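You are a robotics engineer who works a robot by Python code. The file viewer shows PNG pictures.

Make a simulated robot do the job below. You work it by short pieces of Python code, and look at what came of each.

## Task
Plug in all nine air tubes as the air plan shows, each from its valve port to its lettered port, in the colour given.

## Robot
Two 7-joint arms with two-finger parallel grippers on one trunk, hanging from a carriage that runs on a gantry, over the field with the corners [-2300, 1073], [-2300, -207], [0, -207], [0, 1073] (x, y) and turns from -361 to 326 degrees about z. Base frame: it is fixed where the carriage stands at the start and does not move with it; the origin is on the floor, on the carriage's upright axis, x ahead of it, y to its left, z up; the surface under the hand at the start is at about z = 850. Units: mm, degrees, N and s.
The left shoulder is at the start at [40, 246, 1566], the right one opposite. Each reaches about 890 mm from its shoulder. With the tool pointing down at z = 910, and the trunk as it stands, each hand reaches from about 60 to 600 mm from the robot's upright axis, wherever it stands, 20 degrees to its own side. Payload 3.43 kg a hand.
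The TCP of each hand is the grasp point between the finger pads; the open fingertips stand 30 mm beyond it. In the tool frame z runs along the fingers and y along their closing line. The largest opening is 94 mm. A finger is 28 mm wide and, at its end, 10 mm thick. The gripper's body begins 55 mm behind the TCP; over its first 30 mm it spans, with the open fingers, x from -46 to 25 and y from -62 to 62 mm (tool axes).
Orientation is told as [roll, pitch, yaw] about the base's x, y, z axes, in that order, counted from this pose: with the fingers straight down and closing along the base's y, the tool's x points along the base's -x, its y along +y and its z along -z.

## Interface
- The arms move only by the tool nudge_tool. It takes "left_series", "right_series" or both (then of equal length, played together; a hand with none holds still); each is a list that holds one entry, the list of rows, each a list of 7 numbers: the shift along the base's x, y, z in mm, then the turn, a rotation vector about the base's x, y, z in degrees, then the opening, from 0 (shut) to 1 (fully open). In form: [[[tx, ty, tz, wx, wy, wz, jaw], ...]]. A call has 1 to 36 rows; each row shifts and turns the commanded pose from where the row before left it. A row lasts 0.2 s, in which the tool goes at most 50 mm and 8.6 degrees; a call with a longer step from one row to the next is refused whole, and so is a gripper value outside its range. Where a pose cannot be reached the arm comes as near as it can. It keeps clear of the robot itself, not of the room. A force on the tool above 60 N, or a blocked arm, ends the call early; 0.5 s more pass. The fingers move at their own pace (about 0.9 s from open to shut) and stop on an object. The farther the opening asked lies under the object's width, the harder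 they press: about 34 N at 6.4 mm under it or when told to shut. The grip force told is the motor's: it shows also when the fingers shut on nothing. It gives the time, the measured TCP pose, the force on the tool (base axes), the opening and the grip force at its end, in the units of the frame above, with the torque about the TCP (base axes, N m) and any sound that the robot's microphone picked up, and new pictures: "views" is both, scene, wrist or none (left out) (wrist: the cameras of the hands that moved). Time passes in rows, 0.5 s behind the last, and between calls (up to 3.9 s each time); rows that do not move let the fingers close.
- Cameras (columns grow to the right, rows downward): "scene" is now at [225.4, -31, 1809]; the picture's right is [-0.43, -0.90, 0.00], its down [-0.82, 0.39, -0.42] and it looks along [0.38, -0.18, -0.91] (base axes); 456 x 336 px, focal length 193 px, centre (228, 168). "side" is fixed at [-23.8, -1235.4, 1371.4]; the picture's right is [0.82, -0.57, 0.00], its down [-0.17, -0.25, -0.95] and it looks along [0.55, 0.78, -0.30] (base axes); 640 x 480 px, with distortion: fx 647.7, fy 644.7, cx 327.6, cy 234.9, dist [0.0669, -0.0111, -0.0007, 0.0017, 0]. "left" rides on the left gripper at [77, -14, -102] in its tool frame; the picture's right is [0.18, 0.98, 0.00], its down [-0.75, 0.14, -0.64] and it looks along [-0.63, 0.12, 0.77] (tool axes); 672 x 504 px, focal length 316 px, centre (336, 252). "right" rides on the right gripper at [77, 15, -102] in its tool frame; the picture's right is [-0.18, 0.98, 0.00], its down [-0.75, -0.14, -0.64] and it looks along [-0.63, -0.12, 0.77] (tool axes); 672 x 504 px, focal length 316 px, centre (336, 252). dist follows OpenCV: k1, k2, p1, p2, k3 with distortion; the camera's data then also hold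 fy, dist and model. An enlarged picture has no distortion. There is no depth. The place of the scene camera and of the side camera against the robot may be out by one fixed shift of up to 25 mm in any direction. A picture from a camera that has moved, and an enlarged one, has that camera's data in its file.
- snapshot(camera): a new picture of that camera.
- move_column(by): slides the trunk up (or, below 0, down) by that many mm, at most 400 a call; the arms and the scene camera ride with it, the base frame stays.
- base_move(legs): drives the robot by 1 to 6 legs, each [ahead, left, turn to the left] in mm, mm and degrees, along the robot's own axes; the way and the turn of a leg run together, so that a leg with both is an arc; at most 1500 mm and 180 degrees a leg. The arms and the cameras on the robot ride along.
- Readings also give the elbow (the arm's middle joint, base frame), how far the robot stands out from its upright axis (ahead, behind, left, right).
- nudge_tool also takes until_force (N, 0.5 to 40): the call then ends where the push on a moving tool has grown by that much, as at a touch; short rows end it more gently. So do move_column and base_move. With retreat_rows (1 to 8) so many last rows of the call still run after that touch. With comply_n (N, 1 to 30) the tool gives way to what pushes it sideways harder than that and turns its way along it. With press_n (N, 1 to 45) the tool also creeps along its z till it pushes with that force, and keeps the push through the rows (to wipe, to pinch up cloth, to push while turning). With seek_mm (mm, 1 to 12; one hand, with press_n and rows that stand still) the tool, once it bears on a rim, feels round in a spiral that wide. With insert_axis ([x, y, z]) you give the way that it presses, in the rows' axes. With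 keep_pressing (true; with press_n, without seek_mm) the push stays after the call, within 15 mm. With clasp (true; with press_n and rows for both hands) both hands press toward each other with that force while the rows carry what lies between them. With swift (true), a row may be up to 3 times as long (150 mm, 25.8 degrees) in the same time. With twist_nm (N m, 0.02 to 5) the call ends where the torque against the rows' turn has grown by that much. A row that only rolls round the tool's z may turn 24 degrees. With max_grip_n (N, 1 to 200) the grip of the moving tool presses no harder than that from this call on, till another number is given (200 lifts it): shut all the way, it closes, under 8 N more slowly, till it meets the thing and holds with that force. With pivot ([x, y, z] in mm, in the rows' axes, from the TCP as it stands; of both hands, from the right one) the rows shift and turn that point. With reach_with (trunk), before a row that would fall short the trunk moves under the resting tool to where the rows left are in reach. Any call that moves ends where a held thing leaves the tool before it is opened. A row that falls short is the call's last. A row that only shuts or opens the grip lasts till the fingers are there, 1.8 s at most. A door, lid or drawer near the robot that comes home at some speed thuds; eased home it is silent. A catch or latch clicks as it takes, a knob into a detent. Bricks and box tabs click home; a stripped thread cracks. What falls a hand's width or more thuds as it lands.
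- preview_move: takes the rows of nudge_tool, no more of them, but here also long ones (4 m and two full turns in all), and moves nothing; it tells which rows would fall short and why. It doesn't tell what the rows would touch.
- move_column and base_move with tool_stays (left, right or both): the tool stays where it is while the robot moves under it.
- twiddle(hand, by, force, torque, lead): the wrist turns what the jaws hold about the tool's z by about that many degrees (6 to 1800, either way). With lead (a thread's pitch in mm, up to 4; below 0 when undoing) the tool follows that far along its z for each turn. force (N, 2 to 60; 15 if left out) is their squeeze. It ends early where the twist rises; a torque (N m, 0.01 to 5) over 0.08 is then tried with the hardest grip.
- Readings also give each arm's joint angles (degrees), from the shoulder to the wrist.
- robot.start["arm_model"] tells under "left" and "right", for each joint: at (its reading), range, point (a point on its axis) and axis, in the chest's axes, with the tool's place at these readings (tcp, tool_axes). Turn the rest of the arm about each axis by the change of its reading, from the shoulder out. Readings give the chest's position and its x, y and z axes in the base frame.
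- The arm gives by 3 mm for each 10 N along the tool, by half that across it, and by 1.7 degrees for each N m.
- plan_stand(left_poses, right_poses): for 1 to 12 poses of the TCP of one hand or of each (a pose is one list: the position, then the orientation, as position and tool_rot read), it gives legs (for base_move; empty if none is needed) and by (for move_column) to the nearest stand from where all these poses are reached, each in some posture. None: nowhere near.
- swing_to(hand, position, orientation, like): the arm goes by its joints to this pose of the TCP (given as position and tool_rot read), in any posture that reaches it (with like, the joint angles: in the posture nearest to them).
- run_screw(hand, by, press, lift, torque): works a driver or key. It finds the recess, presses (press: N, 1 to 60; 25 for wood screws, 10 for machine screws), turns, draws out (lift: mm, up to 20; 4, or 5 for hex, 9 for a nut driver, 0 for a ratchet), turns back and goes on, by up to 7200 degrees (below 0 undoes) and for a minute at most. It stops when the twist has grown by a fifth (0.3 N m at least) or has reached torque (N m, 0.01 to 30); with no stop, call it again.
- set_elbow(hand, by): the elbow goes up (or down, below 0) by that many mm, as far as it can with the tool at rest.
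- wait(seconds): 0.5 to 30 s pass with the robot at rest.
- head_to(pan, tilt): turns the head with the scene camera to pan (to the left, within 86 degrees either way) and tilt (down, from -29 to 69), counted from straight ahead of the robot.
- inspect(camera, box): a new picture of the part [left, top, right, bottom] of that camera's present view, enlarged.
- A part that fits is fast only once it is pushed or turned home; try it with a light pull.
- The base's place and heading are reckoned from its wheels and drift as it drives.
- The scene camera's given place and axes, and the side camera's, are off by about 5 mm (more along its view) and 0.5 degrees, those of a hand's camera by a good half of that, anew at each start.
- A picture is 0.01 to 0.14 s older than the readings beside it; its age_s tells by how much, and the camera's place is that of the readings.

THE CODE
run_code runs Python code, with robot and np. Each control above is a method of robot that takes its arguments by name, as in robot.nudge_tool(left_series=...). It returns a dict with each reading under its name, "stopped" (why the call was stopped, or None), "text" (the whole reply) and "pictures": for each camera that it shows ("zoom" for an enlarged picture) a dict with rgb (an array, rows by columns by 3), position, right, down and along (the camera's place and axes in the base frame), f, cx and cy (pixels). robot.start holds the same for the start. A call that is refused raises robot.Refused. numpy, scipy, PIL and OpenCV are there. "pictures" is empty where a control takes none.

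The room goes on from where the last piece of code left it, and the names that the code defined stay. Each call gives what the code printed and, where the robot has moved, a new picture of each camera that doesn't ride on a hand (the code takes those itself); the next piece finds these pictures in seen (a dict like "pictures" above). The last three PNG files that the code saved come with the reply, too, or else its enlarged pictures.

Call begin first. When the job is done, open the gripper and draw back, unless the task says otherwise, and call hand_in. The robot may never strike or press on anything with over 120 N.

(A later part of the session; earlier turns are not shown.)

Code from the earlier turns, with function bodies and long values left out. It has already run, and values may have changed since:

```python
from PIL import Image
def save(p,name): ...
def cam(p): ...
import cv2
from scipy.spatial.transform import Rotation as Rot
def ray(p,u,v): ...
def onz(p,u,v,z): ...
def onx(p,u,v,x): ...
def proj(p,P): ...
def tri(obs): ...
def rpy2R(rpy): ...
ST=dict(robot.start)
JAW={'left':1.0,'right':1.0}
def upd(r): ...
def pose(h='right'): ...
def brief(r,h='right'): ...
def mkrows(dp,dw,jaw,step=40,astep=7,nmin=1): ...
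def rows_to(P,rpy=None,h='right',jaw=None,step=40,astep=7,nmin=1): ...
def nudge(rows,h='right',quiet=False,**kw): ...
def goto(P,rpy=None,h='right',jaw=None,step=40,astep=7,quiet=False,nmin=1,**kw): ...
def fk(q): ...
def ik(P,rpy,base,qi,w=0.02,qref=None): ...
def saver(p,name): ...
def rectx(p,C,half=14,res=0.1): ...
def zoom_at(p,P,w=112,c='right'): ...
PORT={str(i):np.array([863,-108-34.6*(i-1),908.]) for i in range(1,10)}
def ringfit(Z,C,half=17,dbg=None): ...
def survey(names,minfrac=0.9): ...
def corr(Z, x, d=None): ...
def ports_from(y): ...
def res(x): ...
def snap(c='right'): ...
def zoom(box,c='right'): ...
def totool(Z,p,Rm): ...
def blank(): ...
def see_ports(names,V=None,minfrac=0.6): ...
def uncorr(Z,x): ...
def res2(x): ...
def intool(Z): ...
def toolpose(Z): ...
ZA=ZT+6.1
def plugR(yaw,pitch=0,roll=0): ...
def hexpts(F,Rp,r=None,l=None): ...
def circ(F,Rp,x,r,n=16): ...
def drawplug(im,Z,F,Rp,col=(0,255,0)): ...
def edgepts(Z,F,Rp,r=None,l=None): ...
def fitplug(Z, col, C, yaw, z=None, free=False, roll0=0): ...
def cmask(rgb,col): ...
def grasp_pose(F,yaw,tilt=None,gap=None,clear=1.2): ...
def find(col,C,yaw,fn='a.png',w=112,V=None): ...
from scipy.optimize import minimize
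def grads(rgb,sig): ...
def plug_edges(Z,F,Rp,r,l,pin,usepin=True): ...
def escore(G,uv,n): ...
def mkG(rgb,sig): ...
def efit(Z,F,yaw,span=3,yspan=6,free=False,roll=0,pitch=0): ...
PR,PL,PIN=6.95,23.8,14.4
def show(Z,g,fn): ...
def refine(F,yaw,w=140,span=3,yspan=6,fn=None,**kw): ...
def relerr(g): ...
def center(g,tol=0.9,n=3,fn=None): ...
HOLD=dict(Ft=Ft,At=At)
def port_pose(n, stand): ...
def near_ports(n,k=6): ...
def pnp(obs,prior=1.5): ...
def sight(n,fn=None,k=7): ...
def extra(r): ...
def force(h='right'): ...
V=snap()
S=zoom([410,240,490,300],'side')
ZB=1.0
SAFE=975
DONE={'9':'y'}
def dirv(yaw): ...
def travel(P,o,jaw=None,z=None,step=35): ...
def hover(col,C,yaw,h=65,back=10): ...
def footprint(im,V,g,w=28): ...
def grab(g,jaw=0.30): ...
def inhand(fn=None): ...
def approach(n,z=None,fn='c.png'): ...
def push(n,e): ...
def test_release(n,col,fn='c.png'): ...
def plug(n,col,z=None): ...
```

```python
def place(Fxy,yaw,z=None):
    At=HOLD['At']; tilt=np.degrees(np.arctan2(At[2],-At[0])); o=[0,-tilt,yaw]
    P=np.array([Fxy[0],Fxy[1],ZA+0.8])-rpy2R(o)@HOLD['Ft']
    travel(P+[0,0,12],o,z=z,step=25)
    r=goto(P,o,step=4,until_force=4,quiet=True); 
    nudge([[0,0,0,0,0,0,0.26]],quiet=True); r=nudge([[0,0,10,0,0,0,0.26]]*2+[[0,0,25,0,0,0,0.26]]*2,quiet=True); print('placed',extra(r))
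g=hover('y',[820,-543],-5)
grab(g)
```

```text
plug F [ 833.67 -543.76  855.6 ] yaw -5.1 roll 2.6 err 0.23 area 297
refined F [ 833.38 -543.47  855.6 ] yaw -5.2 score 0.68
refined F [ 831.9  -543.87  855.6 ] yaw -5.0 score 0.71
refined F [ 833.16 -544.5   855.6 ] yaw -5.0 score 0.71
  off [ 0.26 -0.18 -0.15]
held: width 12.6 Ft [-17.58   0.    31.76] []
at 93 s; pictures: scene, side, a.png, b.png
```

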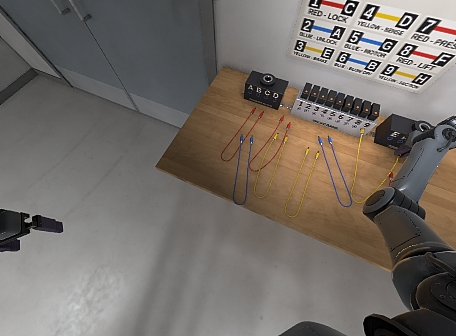

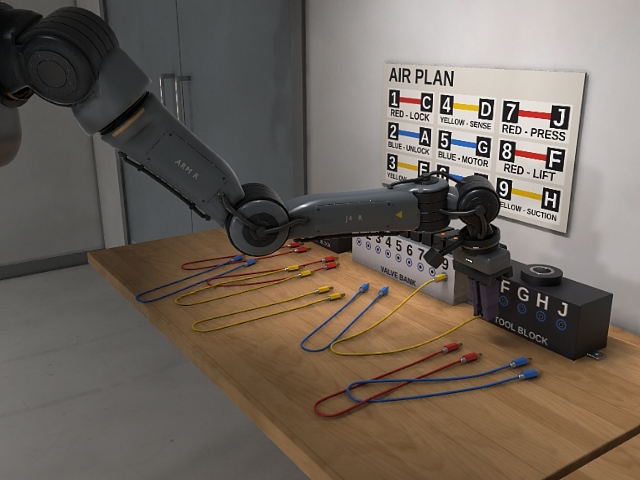

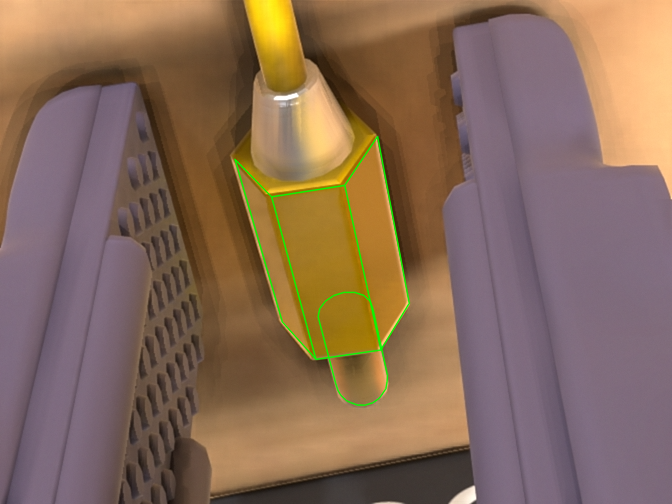

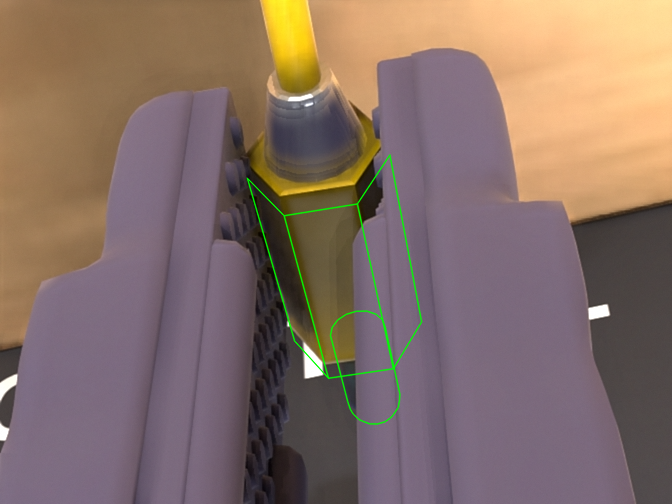

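```python
HB=[268,160,408,265]
def fit_inhand(Z,Ft,At,span=4):
    # slide the model along its axis (and a little sideways) over the edges that the fingers leave in sight
    Zt=intool(Z); G=mkG(Z['rgb'],1.5); G1=mkG(Z['rgb'],3.5)
    Y=np.array([0,1.,0]); Rp=np.stack([At,Y,np.cross(At,Y)],1)
    def sc(x,G):
        uv,n=plug_edges(Zt,Ft+At*x[0]+Y*x[1],plugroll(Rp,x[2]),PR,PL,PIN,usepin=False)
        ok=(uv[:,0]<np.interp(uv[:,1],[0,195,230,504],[374,378,351,353]))
        return -escore(G,uv[ok],n[ok])
    c=sorted((sc([a,b,0],G1),a,b) for a in np.arange(-span,span+.01,0.25) for b in(-.5,-.25,0,.25,.5))
    x=np.array([c[0][1],c[0][2],0.])
    so=minimize(sc,x,args=(G,),method='Nelder-Mead',options=dict(initial_simplex=np.vstack([x,x+np.diag([.3,.2,3])]),xatol=.02,fatol=1e-4))
    return so.x,-so.fun
def plugroll(Rp,a): return Rp@Rot.from_euler('x',a,degrees=True).as_matrix()
def grab(g,jaw=0.30):
    P,o=grasp_pose(g['F'],g['yaw'])
    r=goto(P+[0,0,18],o,jaw=jaw,step=12,nmin=4,until_force=5,quiet=True)
    if r['stopped']: brief(r); raise RuntimeError('touch on the way down')
    g=refine(g['F'],g['yaw'],span=3.8,yspan=3)
    P,o=grasp_pose(g['F'],g['yaw']); p,_=toolpose(g['Z']); d=P-p
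    dw=Rot.from_matrix(rpy2R(o)@pose()[1].T).as_rotvec(degrees=True)
    r=nudge(mkrows(d,dw,jaw,4),until_force=4,quiet=True)
    if r['stopped']: print('touch at',r['right_position'])
    for i in range(4):
        g=refine(g['F'],g['yaw'],span=3,yspan=3); d=relerr(g); dl=plugR(g['yaw']).T@d; print('  off',dl)
        if abs(dl[0])<1.6 and abs(dl[1])<2.2 and dl[2]>-1.6: break
        nudge([[d[0]*.8,d[1]*.8,min(0,d[2]*.7) if d[2]<-1.6 else 0,0,0,0,jaw]],quiet=True,until_force=4)
    show(g['Z'],g,'a.png')
    if g['score']<0.55 or abs(dl[0])>2.5 or dl[2]<-3: raise RuntimeError('not sure of the grasp')
    return shut(g)
def shut(g):
    r=nudge([[0,0,0,0,0,0,0]],quiet=True)
    Z=zoom(HB); p,Rm=toolpose(Z); p0,_=toolpose(g['Z']); F=g['F'].copy()
    Ft=Rm.T@(F-p); At=Rm.T@g['R'][:,0]; Ft[1]=0; At[1]=0; At/=np.linalg.norm(At)
    x,s_=fit_inhand(Z,Ft,At); Ft=Ft+At*x[0]; HOLD.update(Ft=Ft,At=At)
    gap=(Ft-np.array([-14,0,30]))@At
    r=nudge([[0,0,5,0,0,0,0]]*2+[[0,0,15,0,0,0,0]]*2,quiet=True)
    x2,s2=fit_inhand(zoom(HB),Ft,At,2)
    print('held: width',r['right_grip_width'],'Ft',Ft,'gap %.1f'%gap,'fit',x,round(s_,2),'after lift',x2,round(s2,2),extra(r))
    inhand('b.png')
    if not 10<r['right_grip_width']<14.5 or gap<0.7 or abs(x2[0])>1: raise RuntimeError('odd grasp')
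x,s_=fit_inhand(zoom(HB),HOLD['Ft'],HOLD['At']); print(x,s_); HOLD['Ft']=HOLD['Ft']+HOLD['At']*x[0]; inhand('c.png')
place([830,-446],0,z=925)
g=hover('r',[728,-546],0); inh=Image.open('c.png'); inh.save('c.png')
```

```text
[-2.1   0.34 -0.69] 0.7211480886618847
placed []
plug F [ 740.33 -546.77  855.6 ] yaw 0.1 roll -19.5 err 0.36 area 273
refined F [ 739.91 -546.98  855.6 ] yaw 0.4 score 0.62
at 100 s; pictures: scene, side, a.png, b.png, c.png
```

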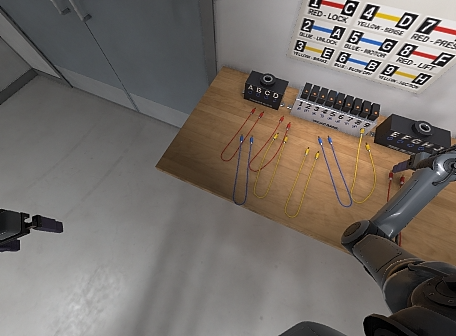

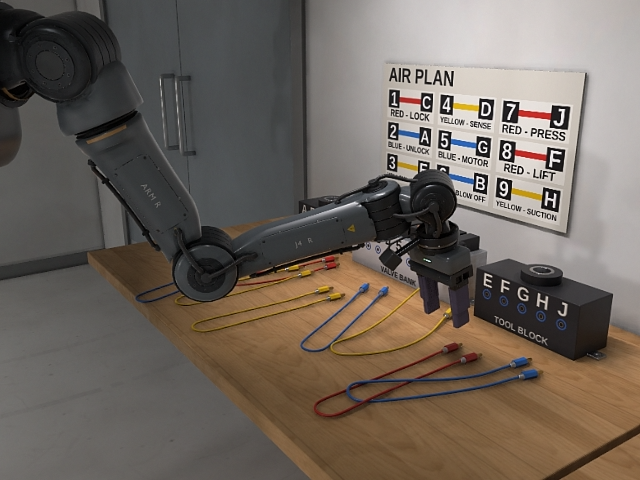

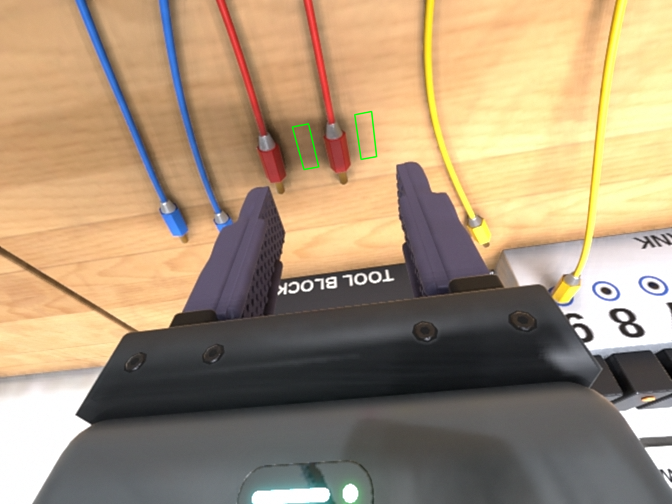

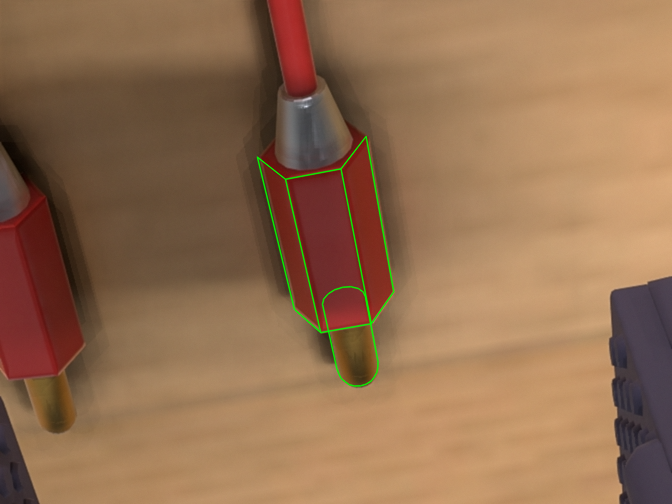

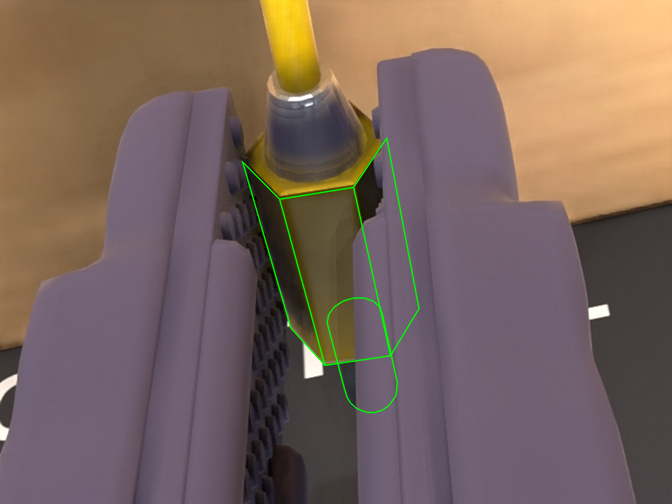

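```python
grab(g)
e=approach('8',z=975)
```

```text
refined F [ 737.93 -546.36  855.6 ] yaw 0.2 score 0.66
refined F [ 740.67 -545.91  855.6 ] yaw 0.3 score 0.68
  off [ 2.55 -2.06 -1.19]
refined F [ 738.43 -547.36  855.6 ] yaw 0.6 score 0.67
  off [-0.7  -0.53 -0.35]
held: width 12.4 Ft [-17.34   0.    32.06] gap 3.7 fit [0.96 0.01 0.91] 0.64 after lift [-0.63  0.09 -3.38] 0.68 []
  rings {'7': 1.0, '6': 1.0, '5': 1.0, '4': 1.0, 'E': 1.0} shift [0.06 1.59 0.23] e 0.8 port-tip [7.44 1.65 2.43] axis [ 1.   -0.01 -0.  ]
  rings {'7': 0.91, '6': 1.0, '5': 1.0, '4': 1.0, 'E': 1.0} shift [ 0.22  0.69 -0.51] e 0.2 port-tip [6.88 0.3  1.39] axis [ 1.   -0.01 -0.  ]
at 113 s; pictures: scene, side, a.png, b.png, c.png
```

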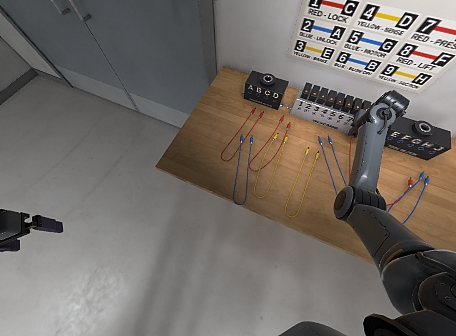

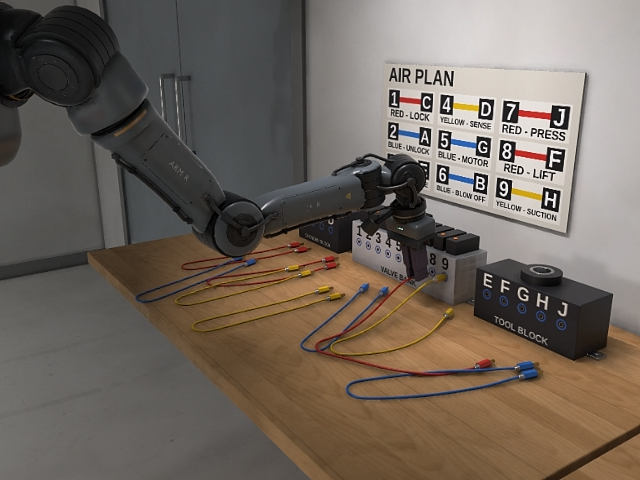

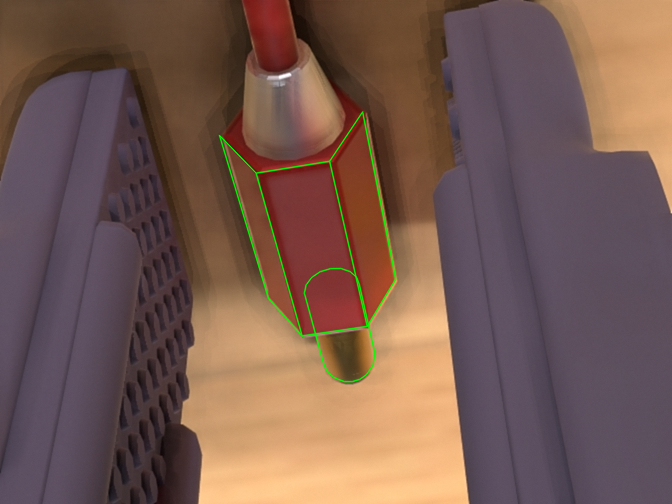

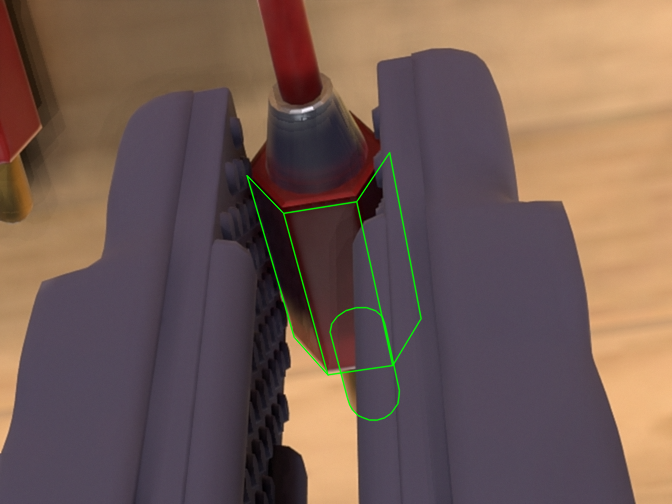

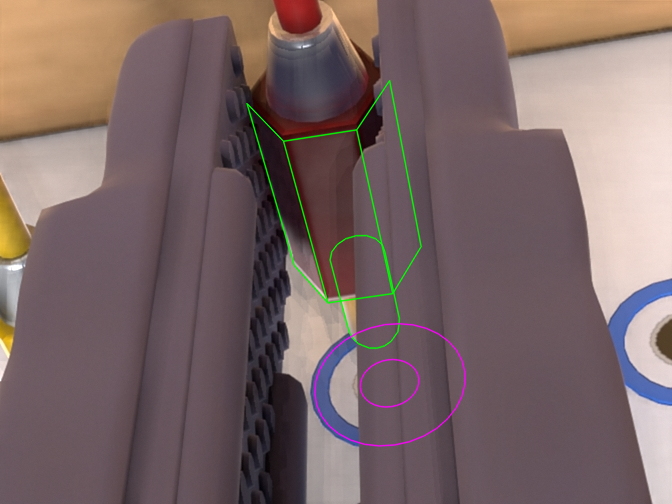

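```python
ok,e=push('8',e); print(ok)
if ok:
    test_release('8','r')
    travel([735,-590,990],[0,-12,0],jaw=0.8); V=snap(); save(V,'a.png')
```

```text
rings {'7': 1.0, '6': 1.0, '5': 1.0, '4': 1.0, 'E': 1.0} shift [-0.55  0.2  -0.96] e 2.0 port-tip [-4.3   0.15  1.61] axis [ 1.   -0.01 -0.  ]
  first push [-1.4, -0.1, 1.2] []
  rings {'7': 1.0, '6': 1.0, '5': 1.0, '4': 1.0, 'E': 1.0} shift [-0.19 -0.16  1.42] e 1.1 port-tip [-10.04   0.04   2.73] axis [ 1.   -0.01 -0.02]
  push [-4.8, 0.5, -2.1] ["stopped in row 14 (right hand): the force on the tool changed by as much as was asked; the commanded pose now lies on the row's line, as far along as the tool got"]
False
at 118 s; pictures: scene, side, 481_zoom.png, 482_zoom.png, 483_zoom.png
```

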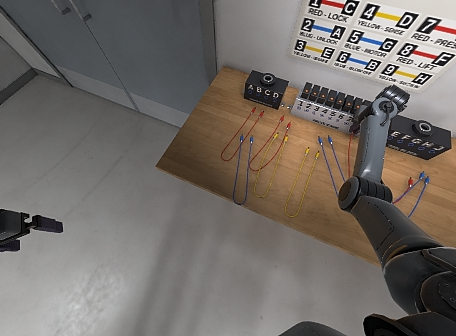

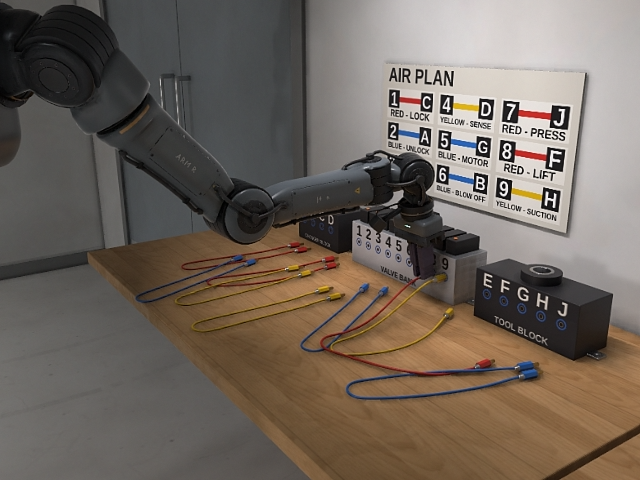

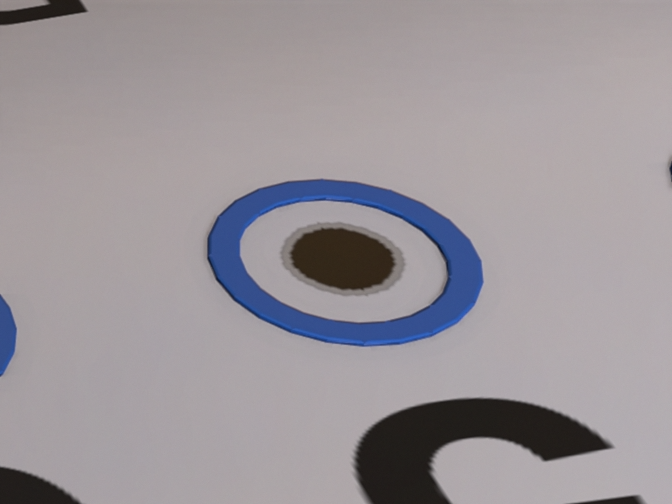

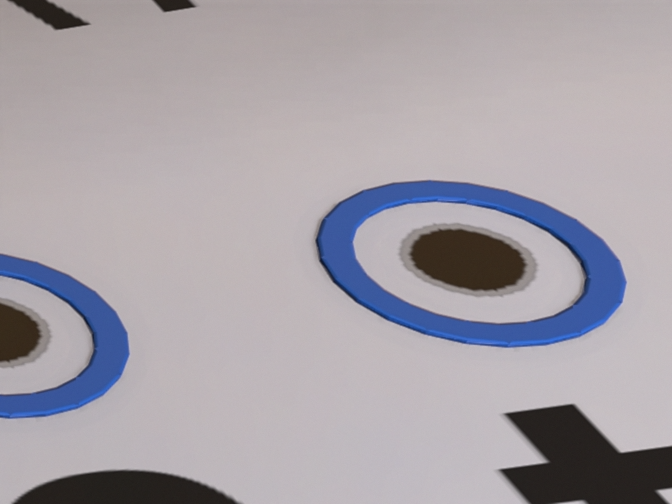

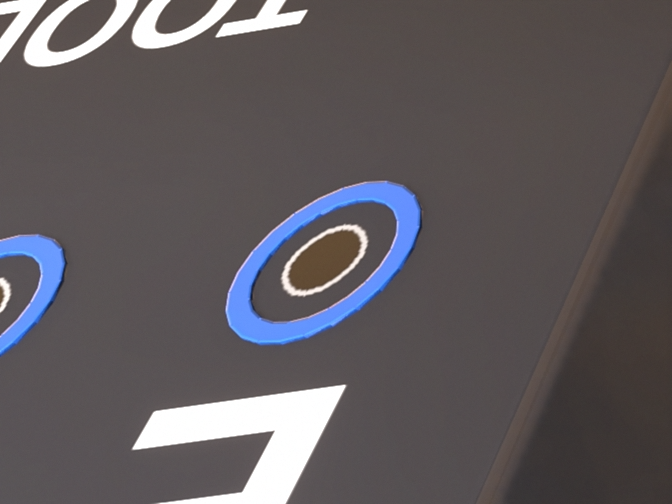

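```python
F=force(); print(F,ST['right_wrist_torque'],ST['right_tool_rot'],ST['right_position'])
e=sight('8','a.png'); print(fit_inhand(zoom(HB),HOLD['Ft'],HOLD['At']))
S=zoom([385,240,465,300],'side'); save(S,'c.png')
```

```text
[-5.3 -1.2  0.3] [0.01, 0.25, 0.03] [-0.1, -11.5, -0.5] [840.2, -352.1, 931.4]
  rings {'7': 1.0, '6': 1.0, '5': 1.0, '4': 1.0, 'E': 1.0} shift [-0.46 -0.28  0.21] e 1.1 port-tip [-10.08   0.01   2.7 ] axis [ 1.   -0.01 -0.01]
(array([ 2.36,  0.43, -0.16]), np.float64(0.43580593149374147))
at 118 s; pictures: scene, side, a.png, c.png
```

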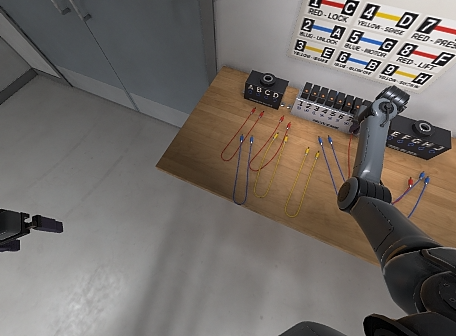

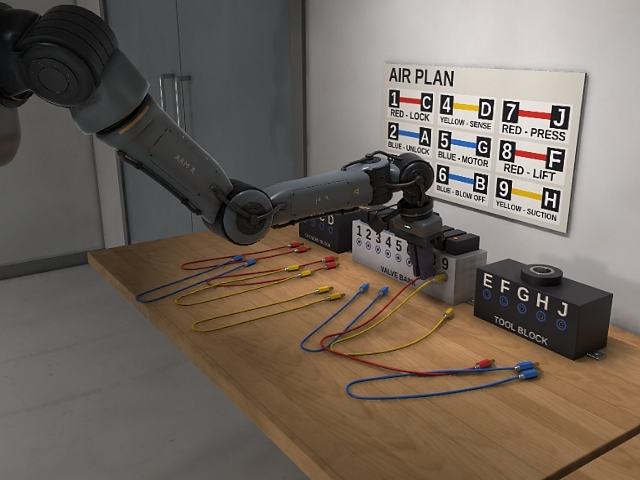

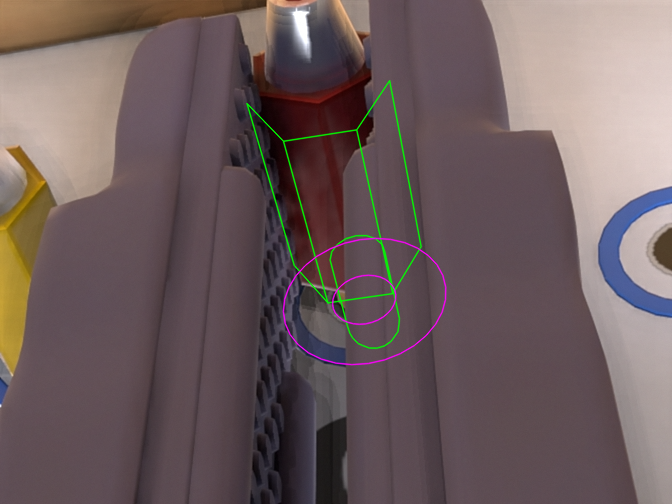

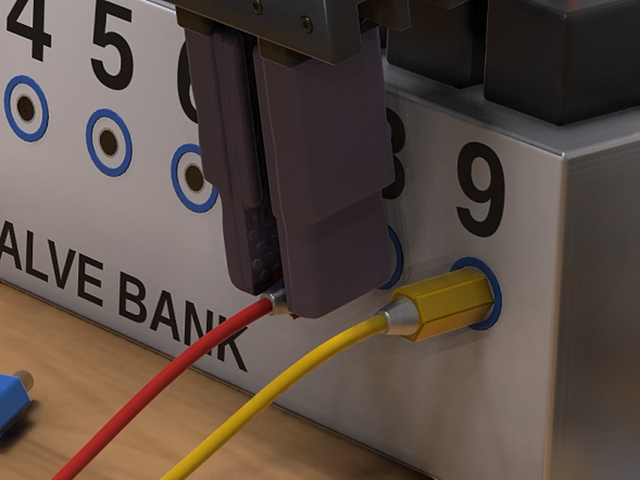

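```python
r=nudge([[-2,0,0.3,0,0,0,0]]*3+[[-4,0,0,0,0,0,0]]*4,until_force=15); print(extra(r))
inhand('a.png')
At=HOLD['At']; o=[0,-12,0]
P=np.array([828,-345,ZA+1.5])-rpy2R(o)@HOLD['Ft']
goto(P+[0,0,10],o,step=10); r=goto(P,o,step=2,until_force=3)
nudge([[0,0,0,0,0,0,0.26]],quiet=True); r=nudge([[0,0,10,0,0,0,0.26]]*2+[[0,0,25,0,0,0,0.26]]*2)
TILT=8
g=hover('r',[816,-345],0)
```

```text
t 120.2 pos [820.4, -353.7, 932.3] rot [-0.1, -12.2, -0.6] F [0.7, 0.8, -0.1] w 10.9 gf 33.9 elb [426.5, -327.6, 1074.4] stopped None
[]
t 121.6 pos [804.6, -343.4, 894.4] rot [0.0, -11.9, 0.0] F [0.0, 0.7, 0.0] w 10.9 gf 34.4 elb [408.4, -320.0, 1059.2] stopped None
t 123.2 pos [804.7, -344.1, 886.6] rot [0.0, -11.9, 0.0] F [0.8, -0.4, 0.9] w 10.9 gf 34.0 elb [411.5, -320.4, 1063.2] stopped stopped in row 5 (right hand): the force on the tool changed by as much as was asked; the commanded pose now lies on the row's line, as far along as the tool got
t 125.2 pos [807.0, -342.7, 958.9] rot [0.0, -11.9, 0.0] F [0.1, -0.1, 0.2] w 24.6 gf 0.0 elb [418.9, -336.5, 1071.1] stopped None
plug F [ 828.42 -336.67  855.6 ] yaw 12.3 roll 4.1 err 0.23 area 292
refined F [ 828.25 -336.84  855.6 ] yaw 12.4 score 0.63
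at 127 s; pictures: scene, side, a.png, b.png
```

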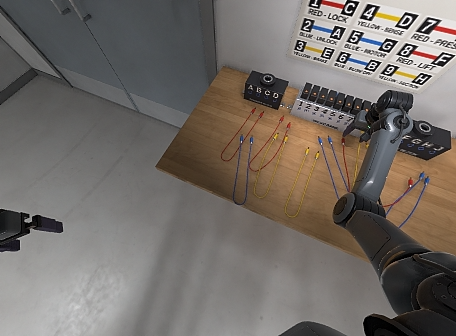

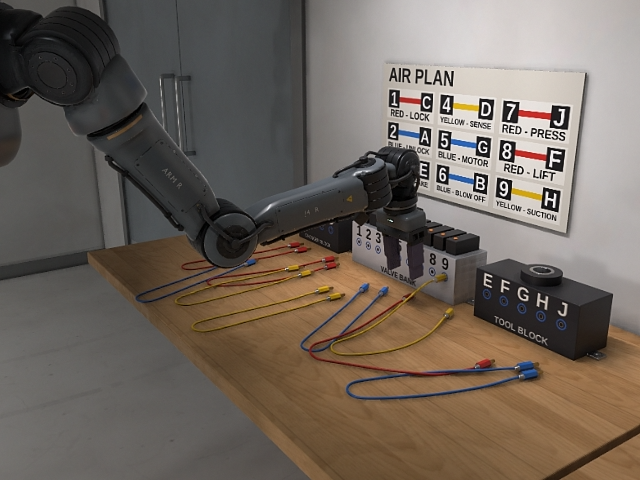

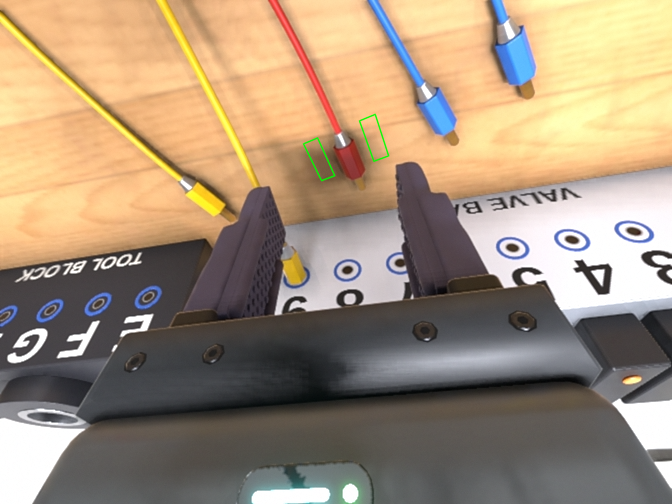

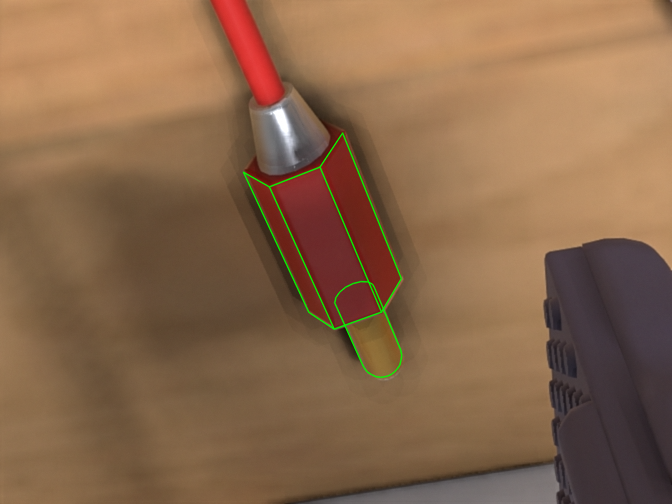

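```python
def body_ok(P,o,jaw=0.3):
    Rm=rpy2R(o); hw=50
    pts=np.array([P+Rm@np.array([-46,y,z]) for y in np.linspace(-hw,hw,9) for z in(-55,-70)]+[P+Rm@np.array([-25,y,-55]) for y in(-62,62)])
    bad=(pts[:,0]>863)&(pts[:,2]<955) | (pts[:,0]>870)&(pts[:,2]<982)&(pts[:,1]>-415)&(pts[:,1]<-80)
    return not bad.any()
def grab(g,jaw=0.28):
    P,o=grasp_pose(g['F'],g['yaw'],clear=0)
    if not body_ok(P,o): raise RuntimeError('body too near the block')
    r=goto(P+[0,0,18],o,jaw=jaw,step=12,nmin=4,until_force=5,quiet=True)
    if r['stopped']: brief(r); raise RuntimeError('touch on the way down')
    g=refine(g['F'],g['yaw'],span=3.8,yspan=3)
    P,o=grasp_pose(g['F'],g['yaw'],clear=0); p,_=toolpose(g['Z']); d=P-p
    dw=Rot.from_matrix(rpy2R(o)@pose()[1].T).as_rotvec(degrees=True)
    rows=mkrows(d+[0,0,4],dw,jaw,4)+[[0,0,-1,0,0,0,jaw]]*9
    for i in range(4):
        r=nudge(rows,until_force=3,quiet=True)
        g=refine(g['F'],g['yaw'],span=3,yspan=3); d=relerr(g)-[0,0,1.2]; dl=plugR(g['yaw']).T@d; print('  touch' if r['stopped'] else '  NO touch',r['right_contact_force'],'off',dl)
        if abs(dl[0])<1.6 and abs(dl[1])<2.5: break
        rows=[[0,0,3,0,0,0,jaw],[d[0]*.8,d[1]*.8,0,0,0,0,jaw]]+[[0,0,-1,0,0,0,jaw]]*8
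    show(g['Z'],g,'a.png')
    if g['score']<0.52 or abs(dl[0])>2.5 or dl[2]<-2.2: raise RuntimeError('not sure of the grasp')
    return shut(g)
def shut(g):
    r=nudge([[0,0,-0.8,0,0,0,JAW['right']],[0,0,0,0,0,0,0]],quiet=True)
    if r['right_finger_force']<25: r=nudge([[0,0,0,0,0,0,0]],quiet=True)
    print('  shut',r['right_contact_force'],r['right_position'])
    Z=zoom(HB); p,Rm=toolpose(Z); F=g['F'].copy()
    low=(p+Rm@np.array([14,0,30]))[2]; print('  low corner z %.1f'%low)
    F[2]=low+6.0   # the fingertips rest on the table
    Ft=Rm.T@(F-p); At=Rm.T@g['R'][:,0]; Ft[1]=0; At[1]=0; At/=np.linalg.norm(At)
    x,s_=fit_inhand(Z,Ft,At); Ft=Ft+At*x[0]; HOLD.update(Ft=Ft,At=At)
    gap=(Ft-np.array([-14,0,30]))@At
    r=nudge([[0,0,5,0,0,0,0]]*2+[[0,0,15,0,0,0,0]]*2,quiet=True)
    x2,s2=fit_inhand(zoom(HB),Ft,At,2)
    print('held: width',r['right_grip_width'],'Ft',Ft,'gap %.1f'%gap,'fit',x,round(s_,2),'after lift',x2,round(s2,2),extra(r))
    inhand('b.png')
    if not 10<r['right_grip_width']<14.5 or gap<0.7 or abs(x2[0])>1.2: raise RuntimeError('odd grasp')
grab(g)
ZB=0.0
e=approach('8',z=930)
```

```text
refined F [ 827.5  -337.28  855.6 ] yaw 12.3 score 0.71
refined F [ 828.23 -337.15  855.6 ] yaw 12.3 score 0.71
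  touch [-0.2, 0.4, 0.4] off [ 0.73  0.79 -1.49]
  shut [-0.5, 0.4, 1.6] [806.7, -341.0, 881.5]
  low corner z 849.9
held: width 12.3 Ft [-16.32   0.    28.33] gap 2.1 fit [-2.62 -0.52 -1.54] 0.61 after lift [-1.15  0.5   0.5 ] 0.62 []
  rings {'7': 0.84, '6': 1.0, '5': 1.0, '4': 1.0, 'E': 1.0} shift [-1.02  0.86  0.31] e 0.6 port-tip [ 8.74 -0.15 -0.99] axis [ 1. -0. -0.]
at 137 s; pictures: scene, side, a.png, b.png, c.png
```

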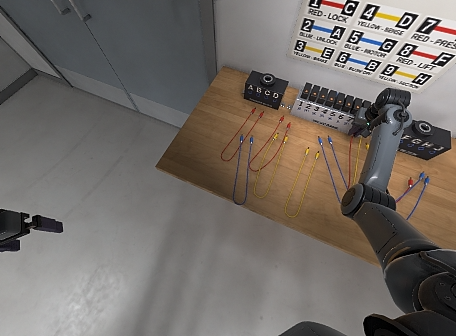

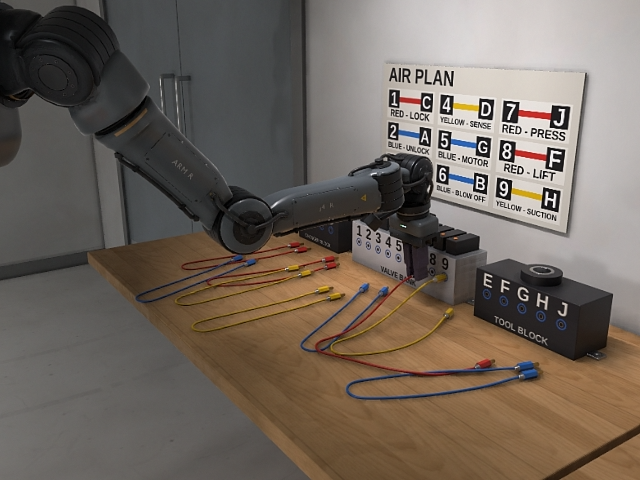

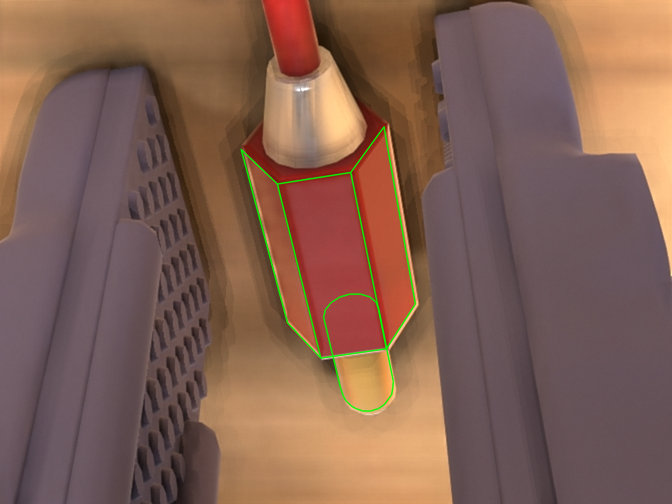

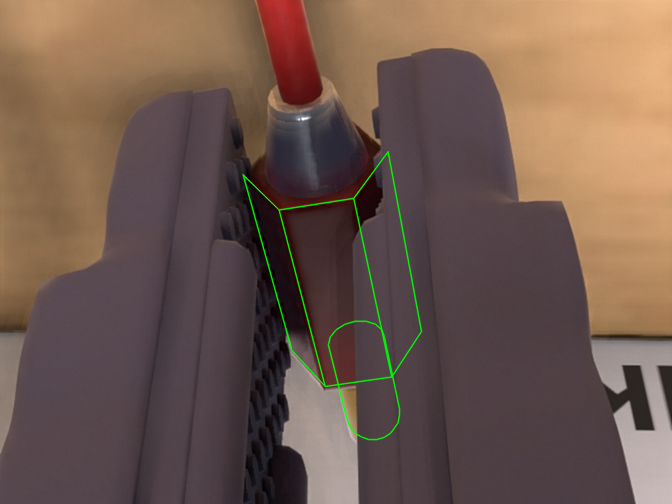

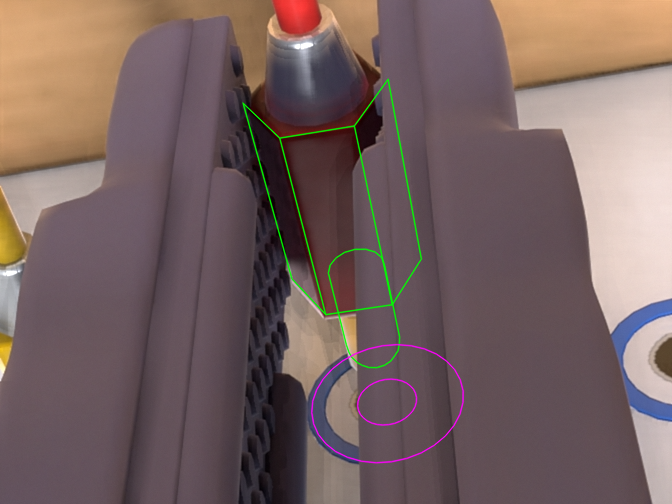

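```python
ZB=0.8
e[2]-=ZB
r=nudge([[1,e[1],e[2],0,0,0,0]]+mkrows([e[0]-1,0,0],[0,0,0],0,2),until_force=6,quiet=True); e=sight('8')
heard=[]
for i in range(14):
    F=force(); 
    dy=np.clip(F[1]/8,-.6,.6) if abs(F[1])>1.2 else 0; dz=np.clip(F[2]/5,-.8,.8) if abs(F[2])>1.2 else 0
    r=nudge([[1.1,dy/2,dz/2,0,0,0,0]]*2,quiet=True); heard+=extra(r); e=sight('8')
    print(i,F,'->',r['right_contact_force'],r['right_wrist_torque'],r['right_grip_width'],extra(r))
    if heard or r['right_contact_force'][0]<-17 or (e[0]>-3 and r['right_contact_force'][0]<-7): break
e=sight('8','a.png')
```

```text
rings {'7': 0.91, '6': 1.0, '5': 1.0, '4': 1.0, 'E': 1.0} shift [-0.56  1.89 -0.75] e 1.1 port-tip [ 0.77 -0.63  1.7 ] axis [ 1.   -0.01 -0.  ]
  rings {'7': 1.0, '6': 1.0, '5': 1.0, '4': 1.0, 'E': 1.0} shift [-1.09 -0.31  0.19] e 0.8 port-tip [-0.92 -0.55  1.03] axis [ 1.   -0.01 -0.  ]
0 [-0.2 -0.6 -0.4] -> [-0.3, -0.3, -0.1] [0.04, -0.01, -0.02] 12.3 []
  rings {'7': 1.0, '6': 1.0, '5': 1.0, '4': 1.0, 'E': 1.0} shift [-0.13  1.26  0.92] e 0.2 port-tip [-2.97 -0.01  1.16] axis [ 1.   -0.01 -0.  ]
1 [ 0.  -0.7 -0.5] -> [0.8, -1.7, -0.9] [-0.04, 0.05, -0.07] 12.3 []
  rings {'7': 1.0, '6': 1.0, '5': 1.0, '4': 1.0, 'E': 1.0} shift [-0.66 -0.45  0.19] e 0.7 port-tip [-4.26 -0.03  1.19] axis [ 1.    0.   -0.01]
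2 [-0.2 -1.9  0.8] -> [-2.2, -0.1, -2.6] [0.02, 0.12, 0.02] 12.3 []
  rings {'7': 1.0, '6': 1.0, '5': 1.0, '4': 1.0, 'E': 1.0} shift [-0.61 -0.41  0.11] e 0.8 port-tip [-4.9  -0.01  1.22] axis [ 1.    0.   -0.01]
3 [-1.9  0.8 -1.6] -> [-3.5, 1.6, 0.8] [0.01, 0.11, 0.05] 12.3 []
  rings {'7': 1.0, '6': 1.0, '5': 1.0, '4': 1.0, 'E': 1.0} shift [-0.48  0.2  -0.15] e 0.1 port-tip [-7.81  0.07  1.15] axis [ 1.  0. -0.]
4 [-4.7  0.7  0.5] -> [-4.1, 2.7, 0.1] [0.05, 0.09, 0.04] 12.3 []
  rings {'7': 1.0, '6': 1.0, '5': 1.0, '4': 1.0, 'E': 1.0} shift [0.45 0.33 0.09] e 0.3 port-tip [-9.29  0.09  1.2 ] axis [ 1.    0.   -0.01]
5 [-4.5  0.1 -0.9] -> [-8.7, 2.0, 3.5] [0.11, 0.08, 0.06] 12.3 []
  rings {'7': 1.0, '6': 1.0, '5': 1.0, 'E': 1.0} shift [-0.13 -0.28 -0.62] e 1.1 port-tip [-12.85   0.02   1.31] axis [ 1.    0.   -0.01]
6 [-9.3  1.6  2.5] -> [-9.3, 1.7, 4.8] [0.03, 0.08, 0.04] 12.3 []
  rings {'7': 1.0, '6': 1.0, '5': 1.0, 'E': 1.0} shift [-0.06 -0.45  1.46] e 0.8 port-tip [-13.27   0.02   1.17] axis [ 1.    0.   -0.01]
7 [-8.2  1.8  5.2] -> [-9.2, 1.3, 2.7] [0.03, 0.16, 0.02] 12.3 ['heard: snap']
  rings {'7': 1.0, '6': 1.0, '5': 1.0, 'E': 1.0} shift [-0.06 -0.45  1.46] e 0.8 port-tip [-13.27   0.02   1.18] axis [ 1.    0.   -0.01]
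at 148 s; pictures: scene, side, a.png
```

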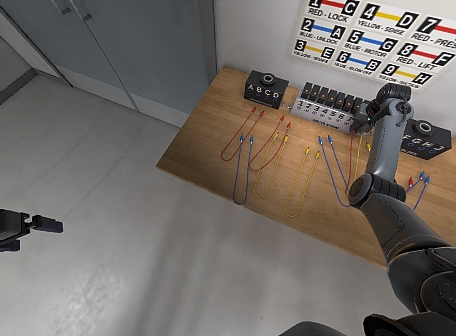

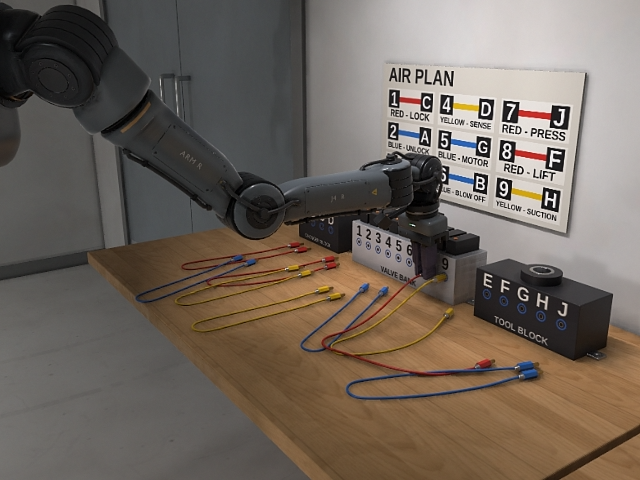

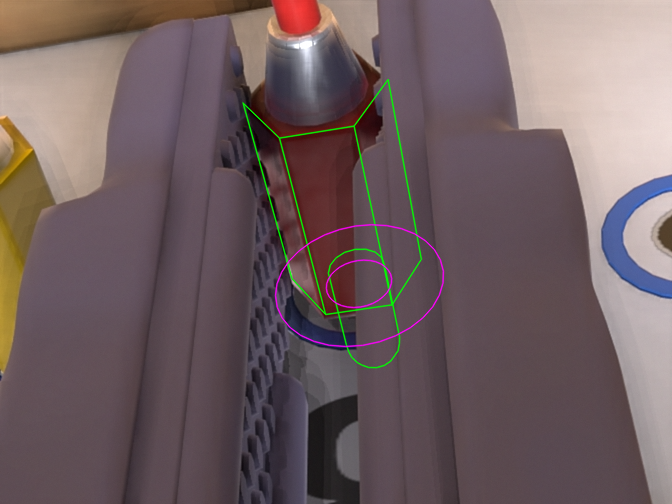

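```python
ZB=1.15
def seat(n):
    for i in range(5):
        F=force()
        if F[0]<-15: break
        dz=np.clip(F[2]/6,-.8,.8) if abs(F[2])>1.5 else 0
        r=nudge([[0.8,0,dz/2,0,0,0,0]]*2,quiet=True)
        if extra(r): print(extra(r))
    e=sight(n); print('  seated with',F); return e
def push(n,e):
    r=nudge([[1,e[1]*.8,e[2]*.8,0,0,0,0]]+mkrows([max(1,e[0]-2),0,0],[0,0,0],0,2),until_force=6,quiet=True)
    e=sight(n); heard=[]; log=[]
    if np.hypot(e[1],e[2]-ZB)>1.3 and e[0]>-1:
        r=nudge([[0,e[1]*.7,(e[2]-ZB)*.7,0,0,0,0]],quiet=True); e=sight(n)
    x0=ST['right_position'][0]+e[0]
    for i in range(18):
        F=force(); depth=ST['right_position'][0]-x0; log.append((round(depth,1),*F.round(0).tolist()))
        if F[0]<-18 or (depth<3 and F[0]<-8) or ST['right_grip_width']<HOLD.get('w',0)-0.8: break
        dy=np.clip(F[1]/8,-.6,.6) if abs(F[1])>1.2 else 0; dz=np.clip(F[2]/5,-.8,.8) if abs(F[2])>1.2 else 0
        if 5<depth<12: dz+=0.15
        r=nudge([[1.05,dy/2,dz/2,0,0,0,0]]*2,quiet=True); heard+=extra(r)
        if heard: break
    print('  ',[tuple(float(a) for a in l) for l in log[-6:]],heard)
    ok=any('snap' in h for h in heard)
    e=seat(n) if ok else sight(n)
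    return ok,e
def plug(n,col,z=None):
    HOLD['w']=ST['right_grip_width']
    e=approach(n,z,'b.png'); ok,e=push(n,e)
    if not ok: sight(n,'c.png'); raise RuntimeError('no snap')
    test_release(n,col)
seat('8'); test_release('8','r')
travel([740,-590,990],[0,-12,0],jaw=0.8); V=snap(); save(V,'a.png')
```

```text
rings {'7': 1.0, '6': 1.0, '5': 1.0, 'E': 1.0} shift [ 0.57  1.26 -0.15] e 0.3 port-tip [-14.47   0.14   1.22] axis [ 1.    0.   -0.02]
  seated with [-18.9   1.2   5.4]
  rings {'7': 1.0, '6': 1.0, '5': 1.0, 'E': 1.0} shift [-0.95 -0.19  0.27] e 0.5 port-tip [-14.34   0.17   0.97] axis [ 1.  0. -0.]
  pull [ 6.  -0.2 -4.3]
released 8 [] None
PREVIEW right hand would fall short: row 5, 6, 7, 8, 9 (row 5: the arm would meet the robot's body; short by 20.0 mm and 0.0 degrees; another posture of the arm reaches the last pose; with reach_with the robot looks for a place from which the rows are in reach)
Traceback (most recent call last):
  File "code38", line 34, in <module>
    travel([740,-590,990],[0,-12,0],jaw=0.8); V=snap(); save(V,'a.png')
    ~~~~~~^^^^^^^^^^^^^^^^^^^^^^^^^^^^^^^^^^
  File "code29", line 13, in travel
    if 'every row' not in t: print('PREVIEW',t); raise RuntimeError('not in reach')
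                                                 ^^^^^^^^^^^^^^^^^^^^^^^^^^^^^^^^^^
RuntimeError: not in reach
at 158 s; pictures: scene, side, c.png
```

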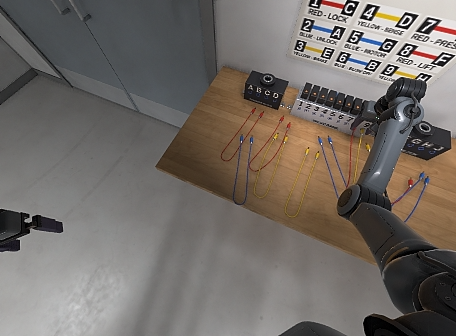

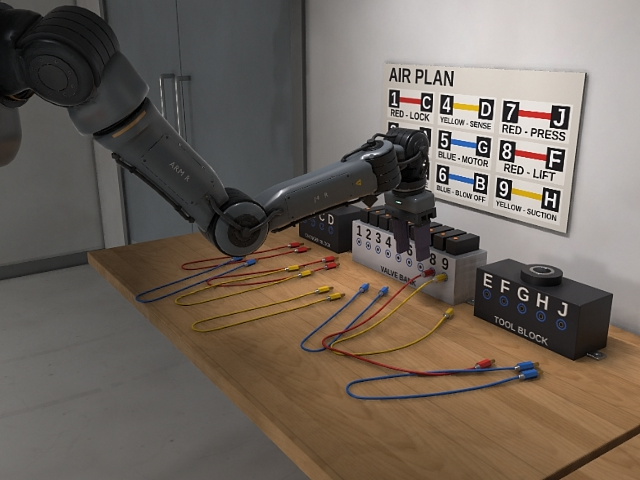

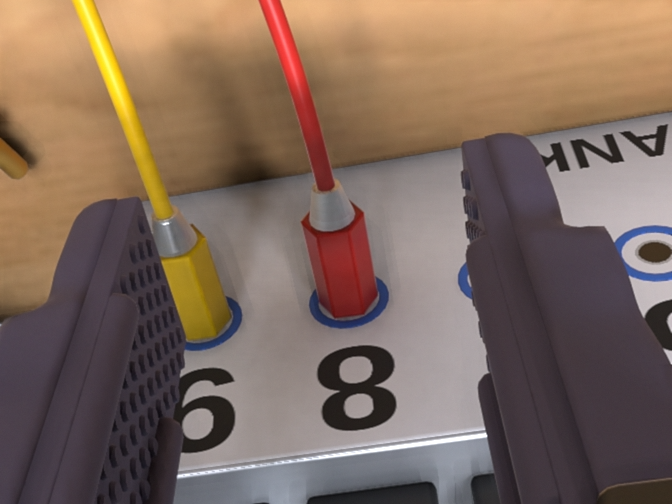

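```python
def path_rows(wps,jaws,steps):
    p,Rm=pose(); rows=[]
    for (P,o),jw,st in zip(wps,jaws,steps):
        Rn=Rm if o is None else rpy2R(o); dw=Rot.from_matrix(Rn@Rm.T).as_rotvec(degrees=True); d=np.array(P,float)-p
        if np.linalg.norm(d)>1 or np.linalg.norm(dw)>0.3: rows+=mkrows(d,dw,jw,st,6)
        p=np.array(P,float); Rm=Rn
    return rows
def travel(P,o,jaw=None,z=None,step=35):
    z=SAFE if z is None else z
    p,Rm=pose(); j0=JAW['right']; jaw=j0 if jaw is None else jaw; zt=max(z,P[2]); o0=ST['right_tool_rot']
    for ex in (0,6,12,20):
        rows=path_rows([([p[0],p[1],max(zt,p[2])],[0,min(o0[1],o[1]-ex),o0[2]]),([P[0],P[1],zt],[0,o[1]-ex,o[2]]),(P,o)],[j0,jaw,jaw],[20,step,15])
        t=robot.preview_move(right_series=[rows[:36]])['text']
        if 'every row' in t: break
    else:
        print('PREVIEW',t); raise RuntimeError('not in reach')
    r=nudge(rows,quiet=True)
    if r['stopped'] or extra(r): print('travel:',extra(r)); brief(r)
    if r['stopped']: raise RuntimeError('stopped')
    return r
def hover(col,C,yaw,h=65,back=10,tilt=15,z=None):
    C=np.array([C[0],C[1],ZA],float)
    P,o=grasp_pose(C+dirv(yaw)*12,yaw,tilt=tilt)
    travel(P+[0,0,h]-dirv(yaw)*back,o,jaw=0.6,z=z)
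    V=snap(); f=find(col,C,yaw,None,w=168,V=V)
    g=refine(f['F'],f['yaw'],w=140,span=3,yspan=9); g['col']=col
    im=np.asarray(V['rgb']).astype(np.uint8).copy(); footprint(im,V,g); Image.fromarray(im).save('a.png'); show(g['Z'],g,'b.png')
    return g
print(ST['right_joint angles'])
travel([750,-590,975],[0,-18,0],jaw=0.8); V=snap(); save(V,'a.png'); print(ST['right_joint angles'])
```

```text
[24.4, 25.8, 50.0, 74.4, -13.0, -101.3, 7.3]
[14.8, 27.6, 85.2, 80.6, -22.1, -94.7, -15.9]
at 160 s; pictures: scene, side, a.png
```

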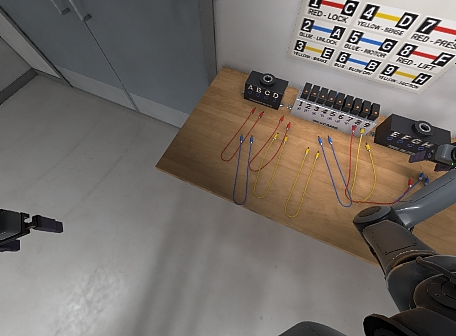

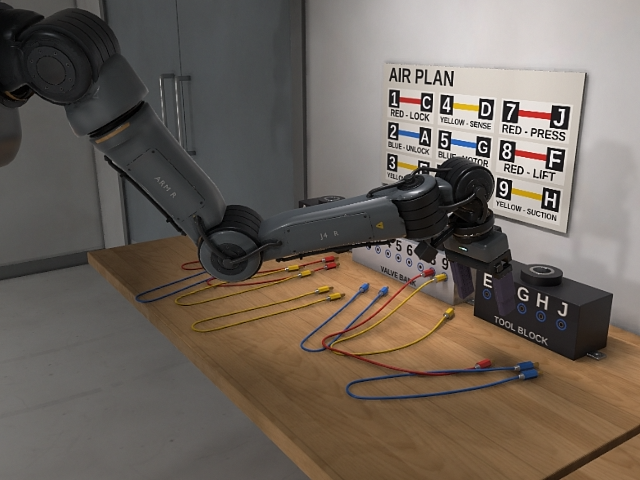

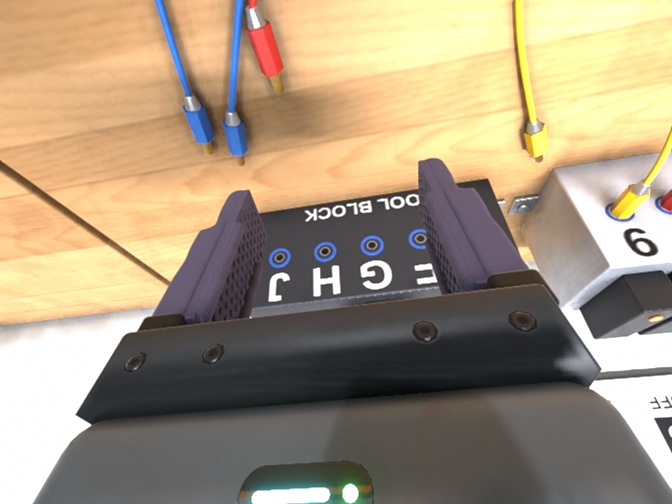

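```python
for n,uv in dict(R=(266,50),Rc=(256,20),Ba=(235,137),Bb=(200,126),Y=(536,142)).items(): print(n,onz(V,*uv,ZA))
g=hover('r',onz(V,266,50,ZA),0)
S=zoom([330,320,560,420],'side'); save(S,'c.png')
```

```text
R [ 727.17 -620.59  855.6 ]
Rc [ 712.29 -620.52  855.6 ]
Ba [ 777.82 -662.44  855.6 ]
Bb [ 764.56 -681.6   855.6 ]
Y [ 829.49 -442.13  855.6 ]
plug F [ 739.01 -619.37  855.6 ] yaw 0.3 roll 8.8 err 0.32 area 279
refined F [ 738.59 -619.44  855.6 ] yaw 0.4 score 0.67
at 162 s; pictures: scene, side, a.png, b.png, c.png
```

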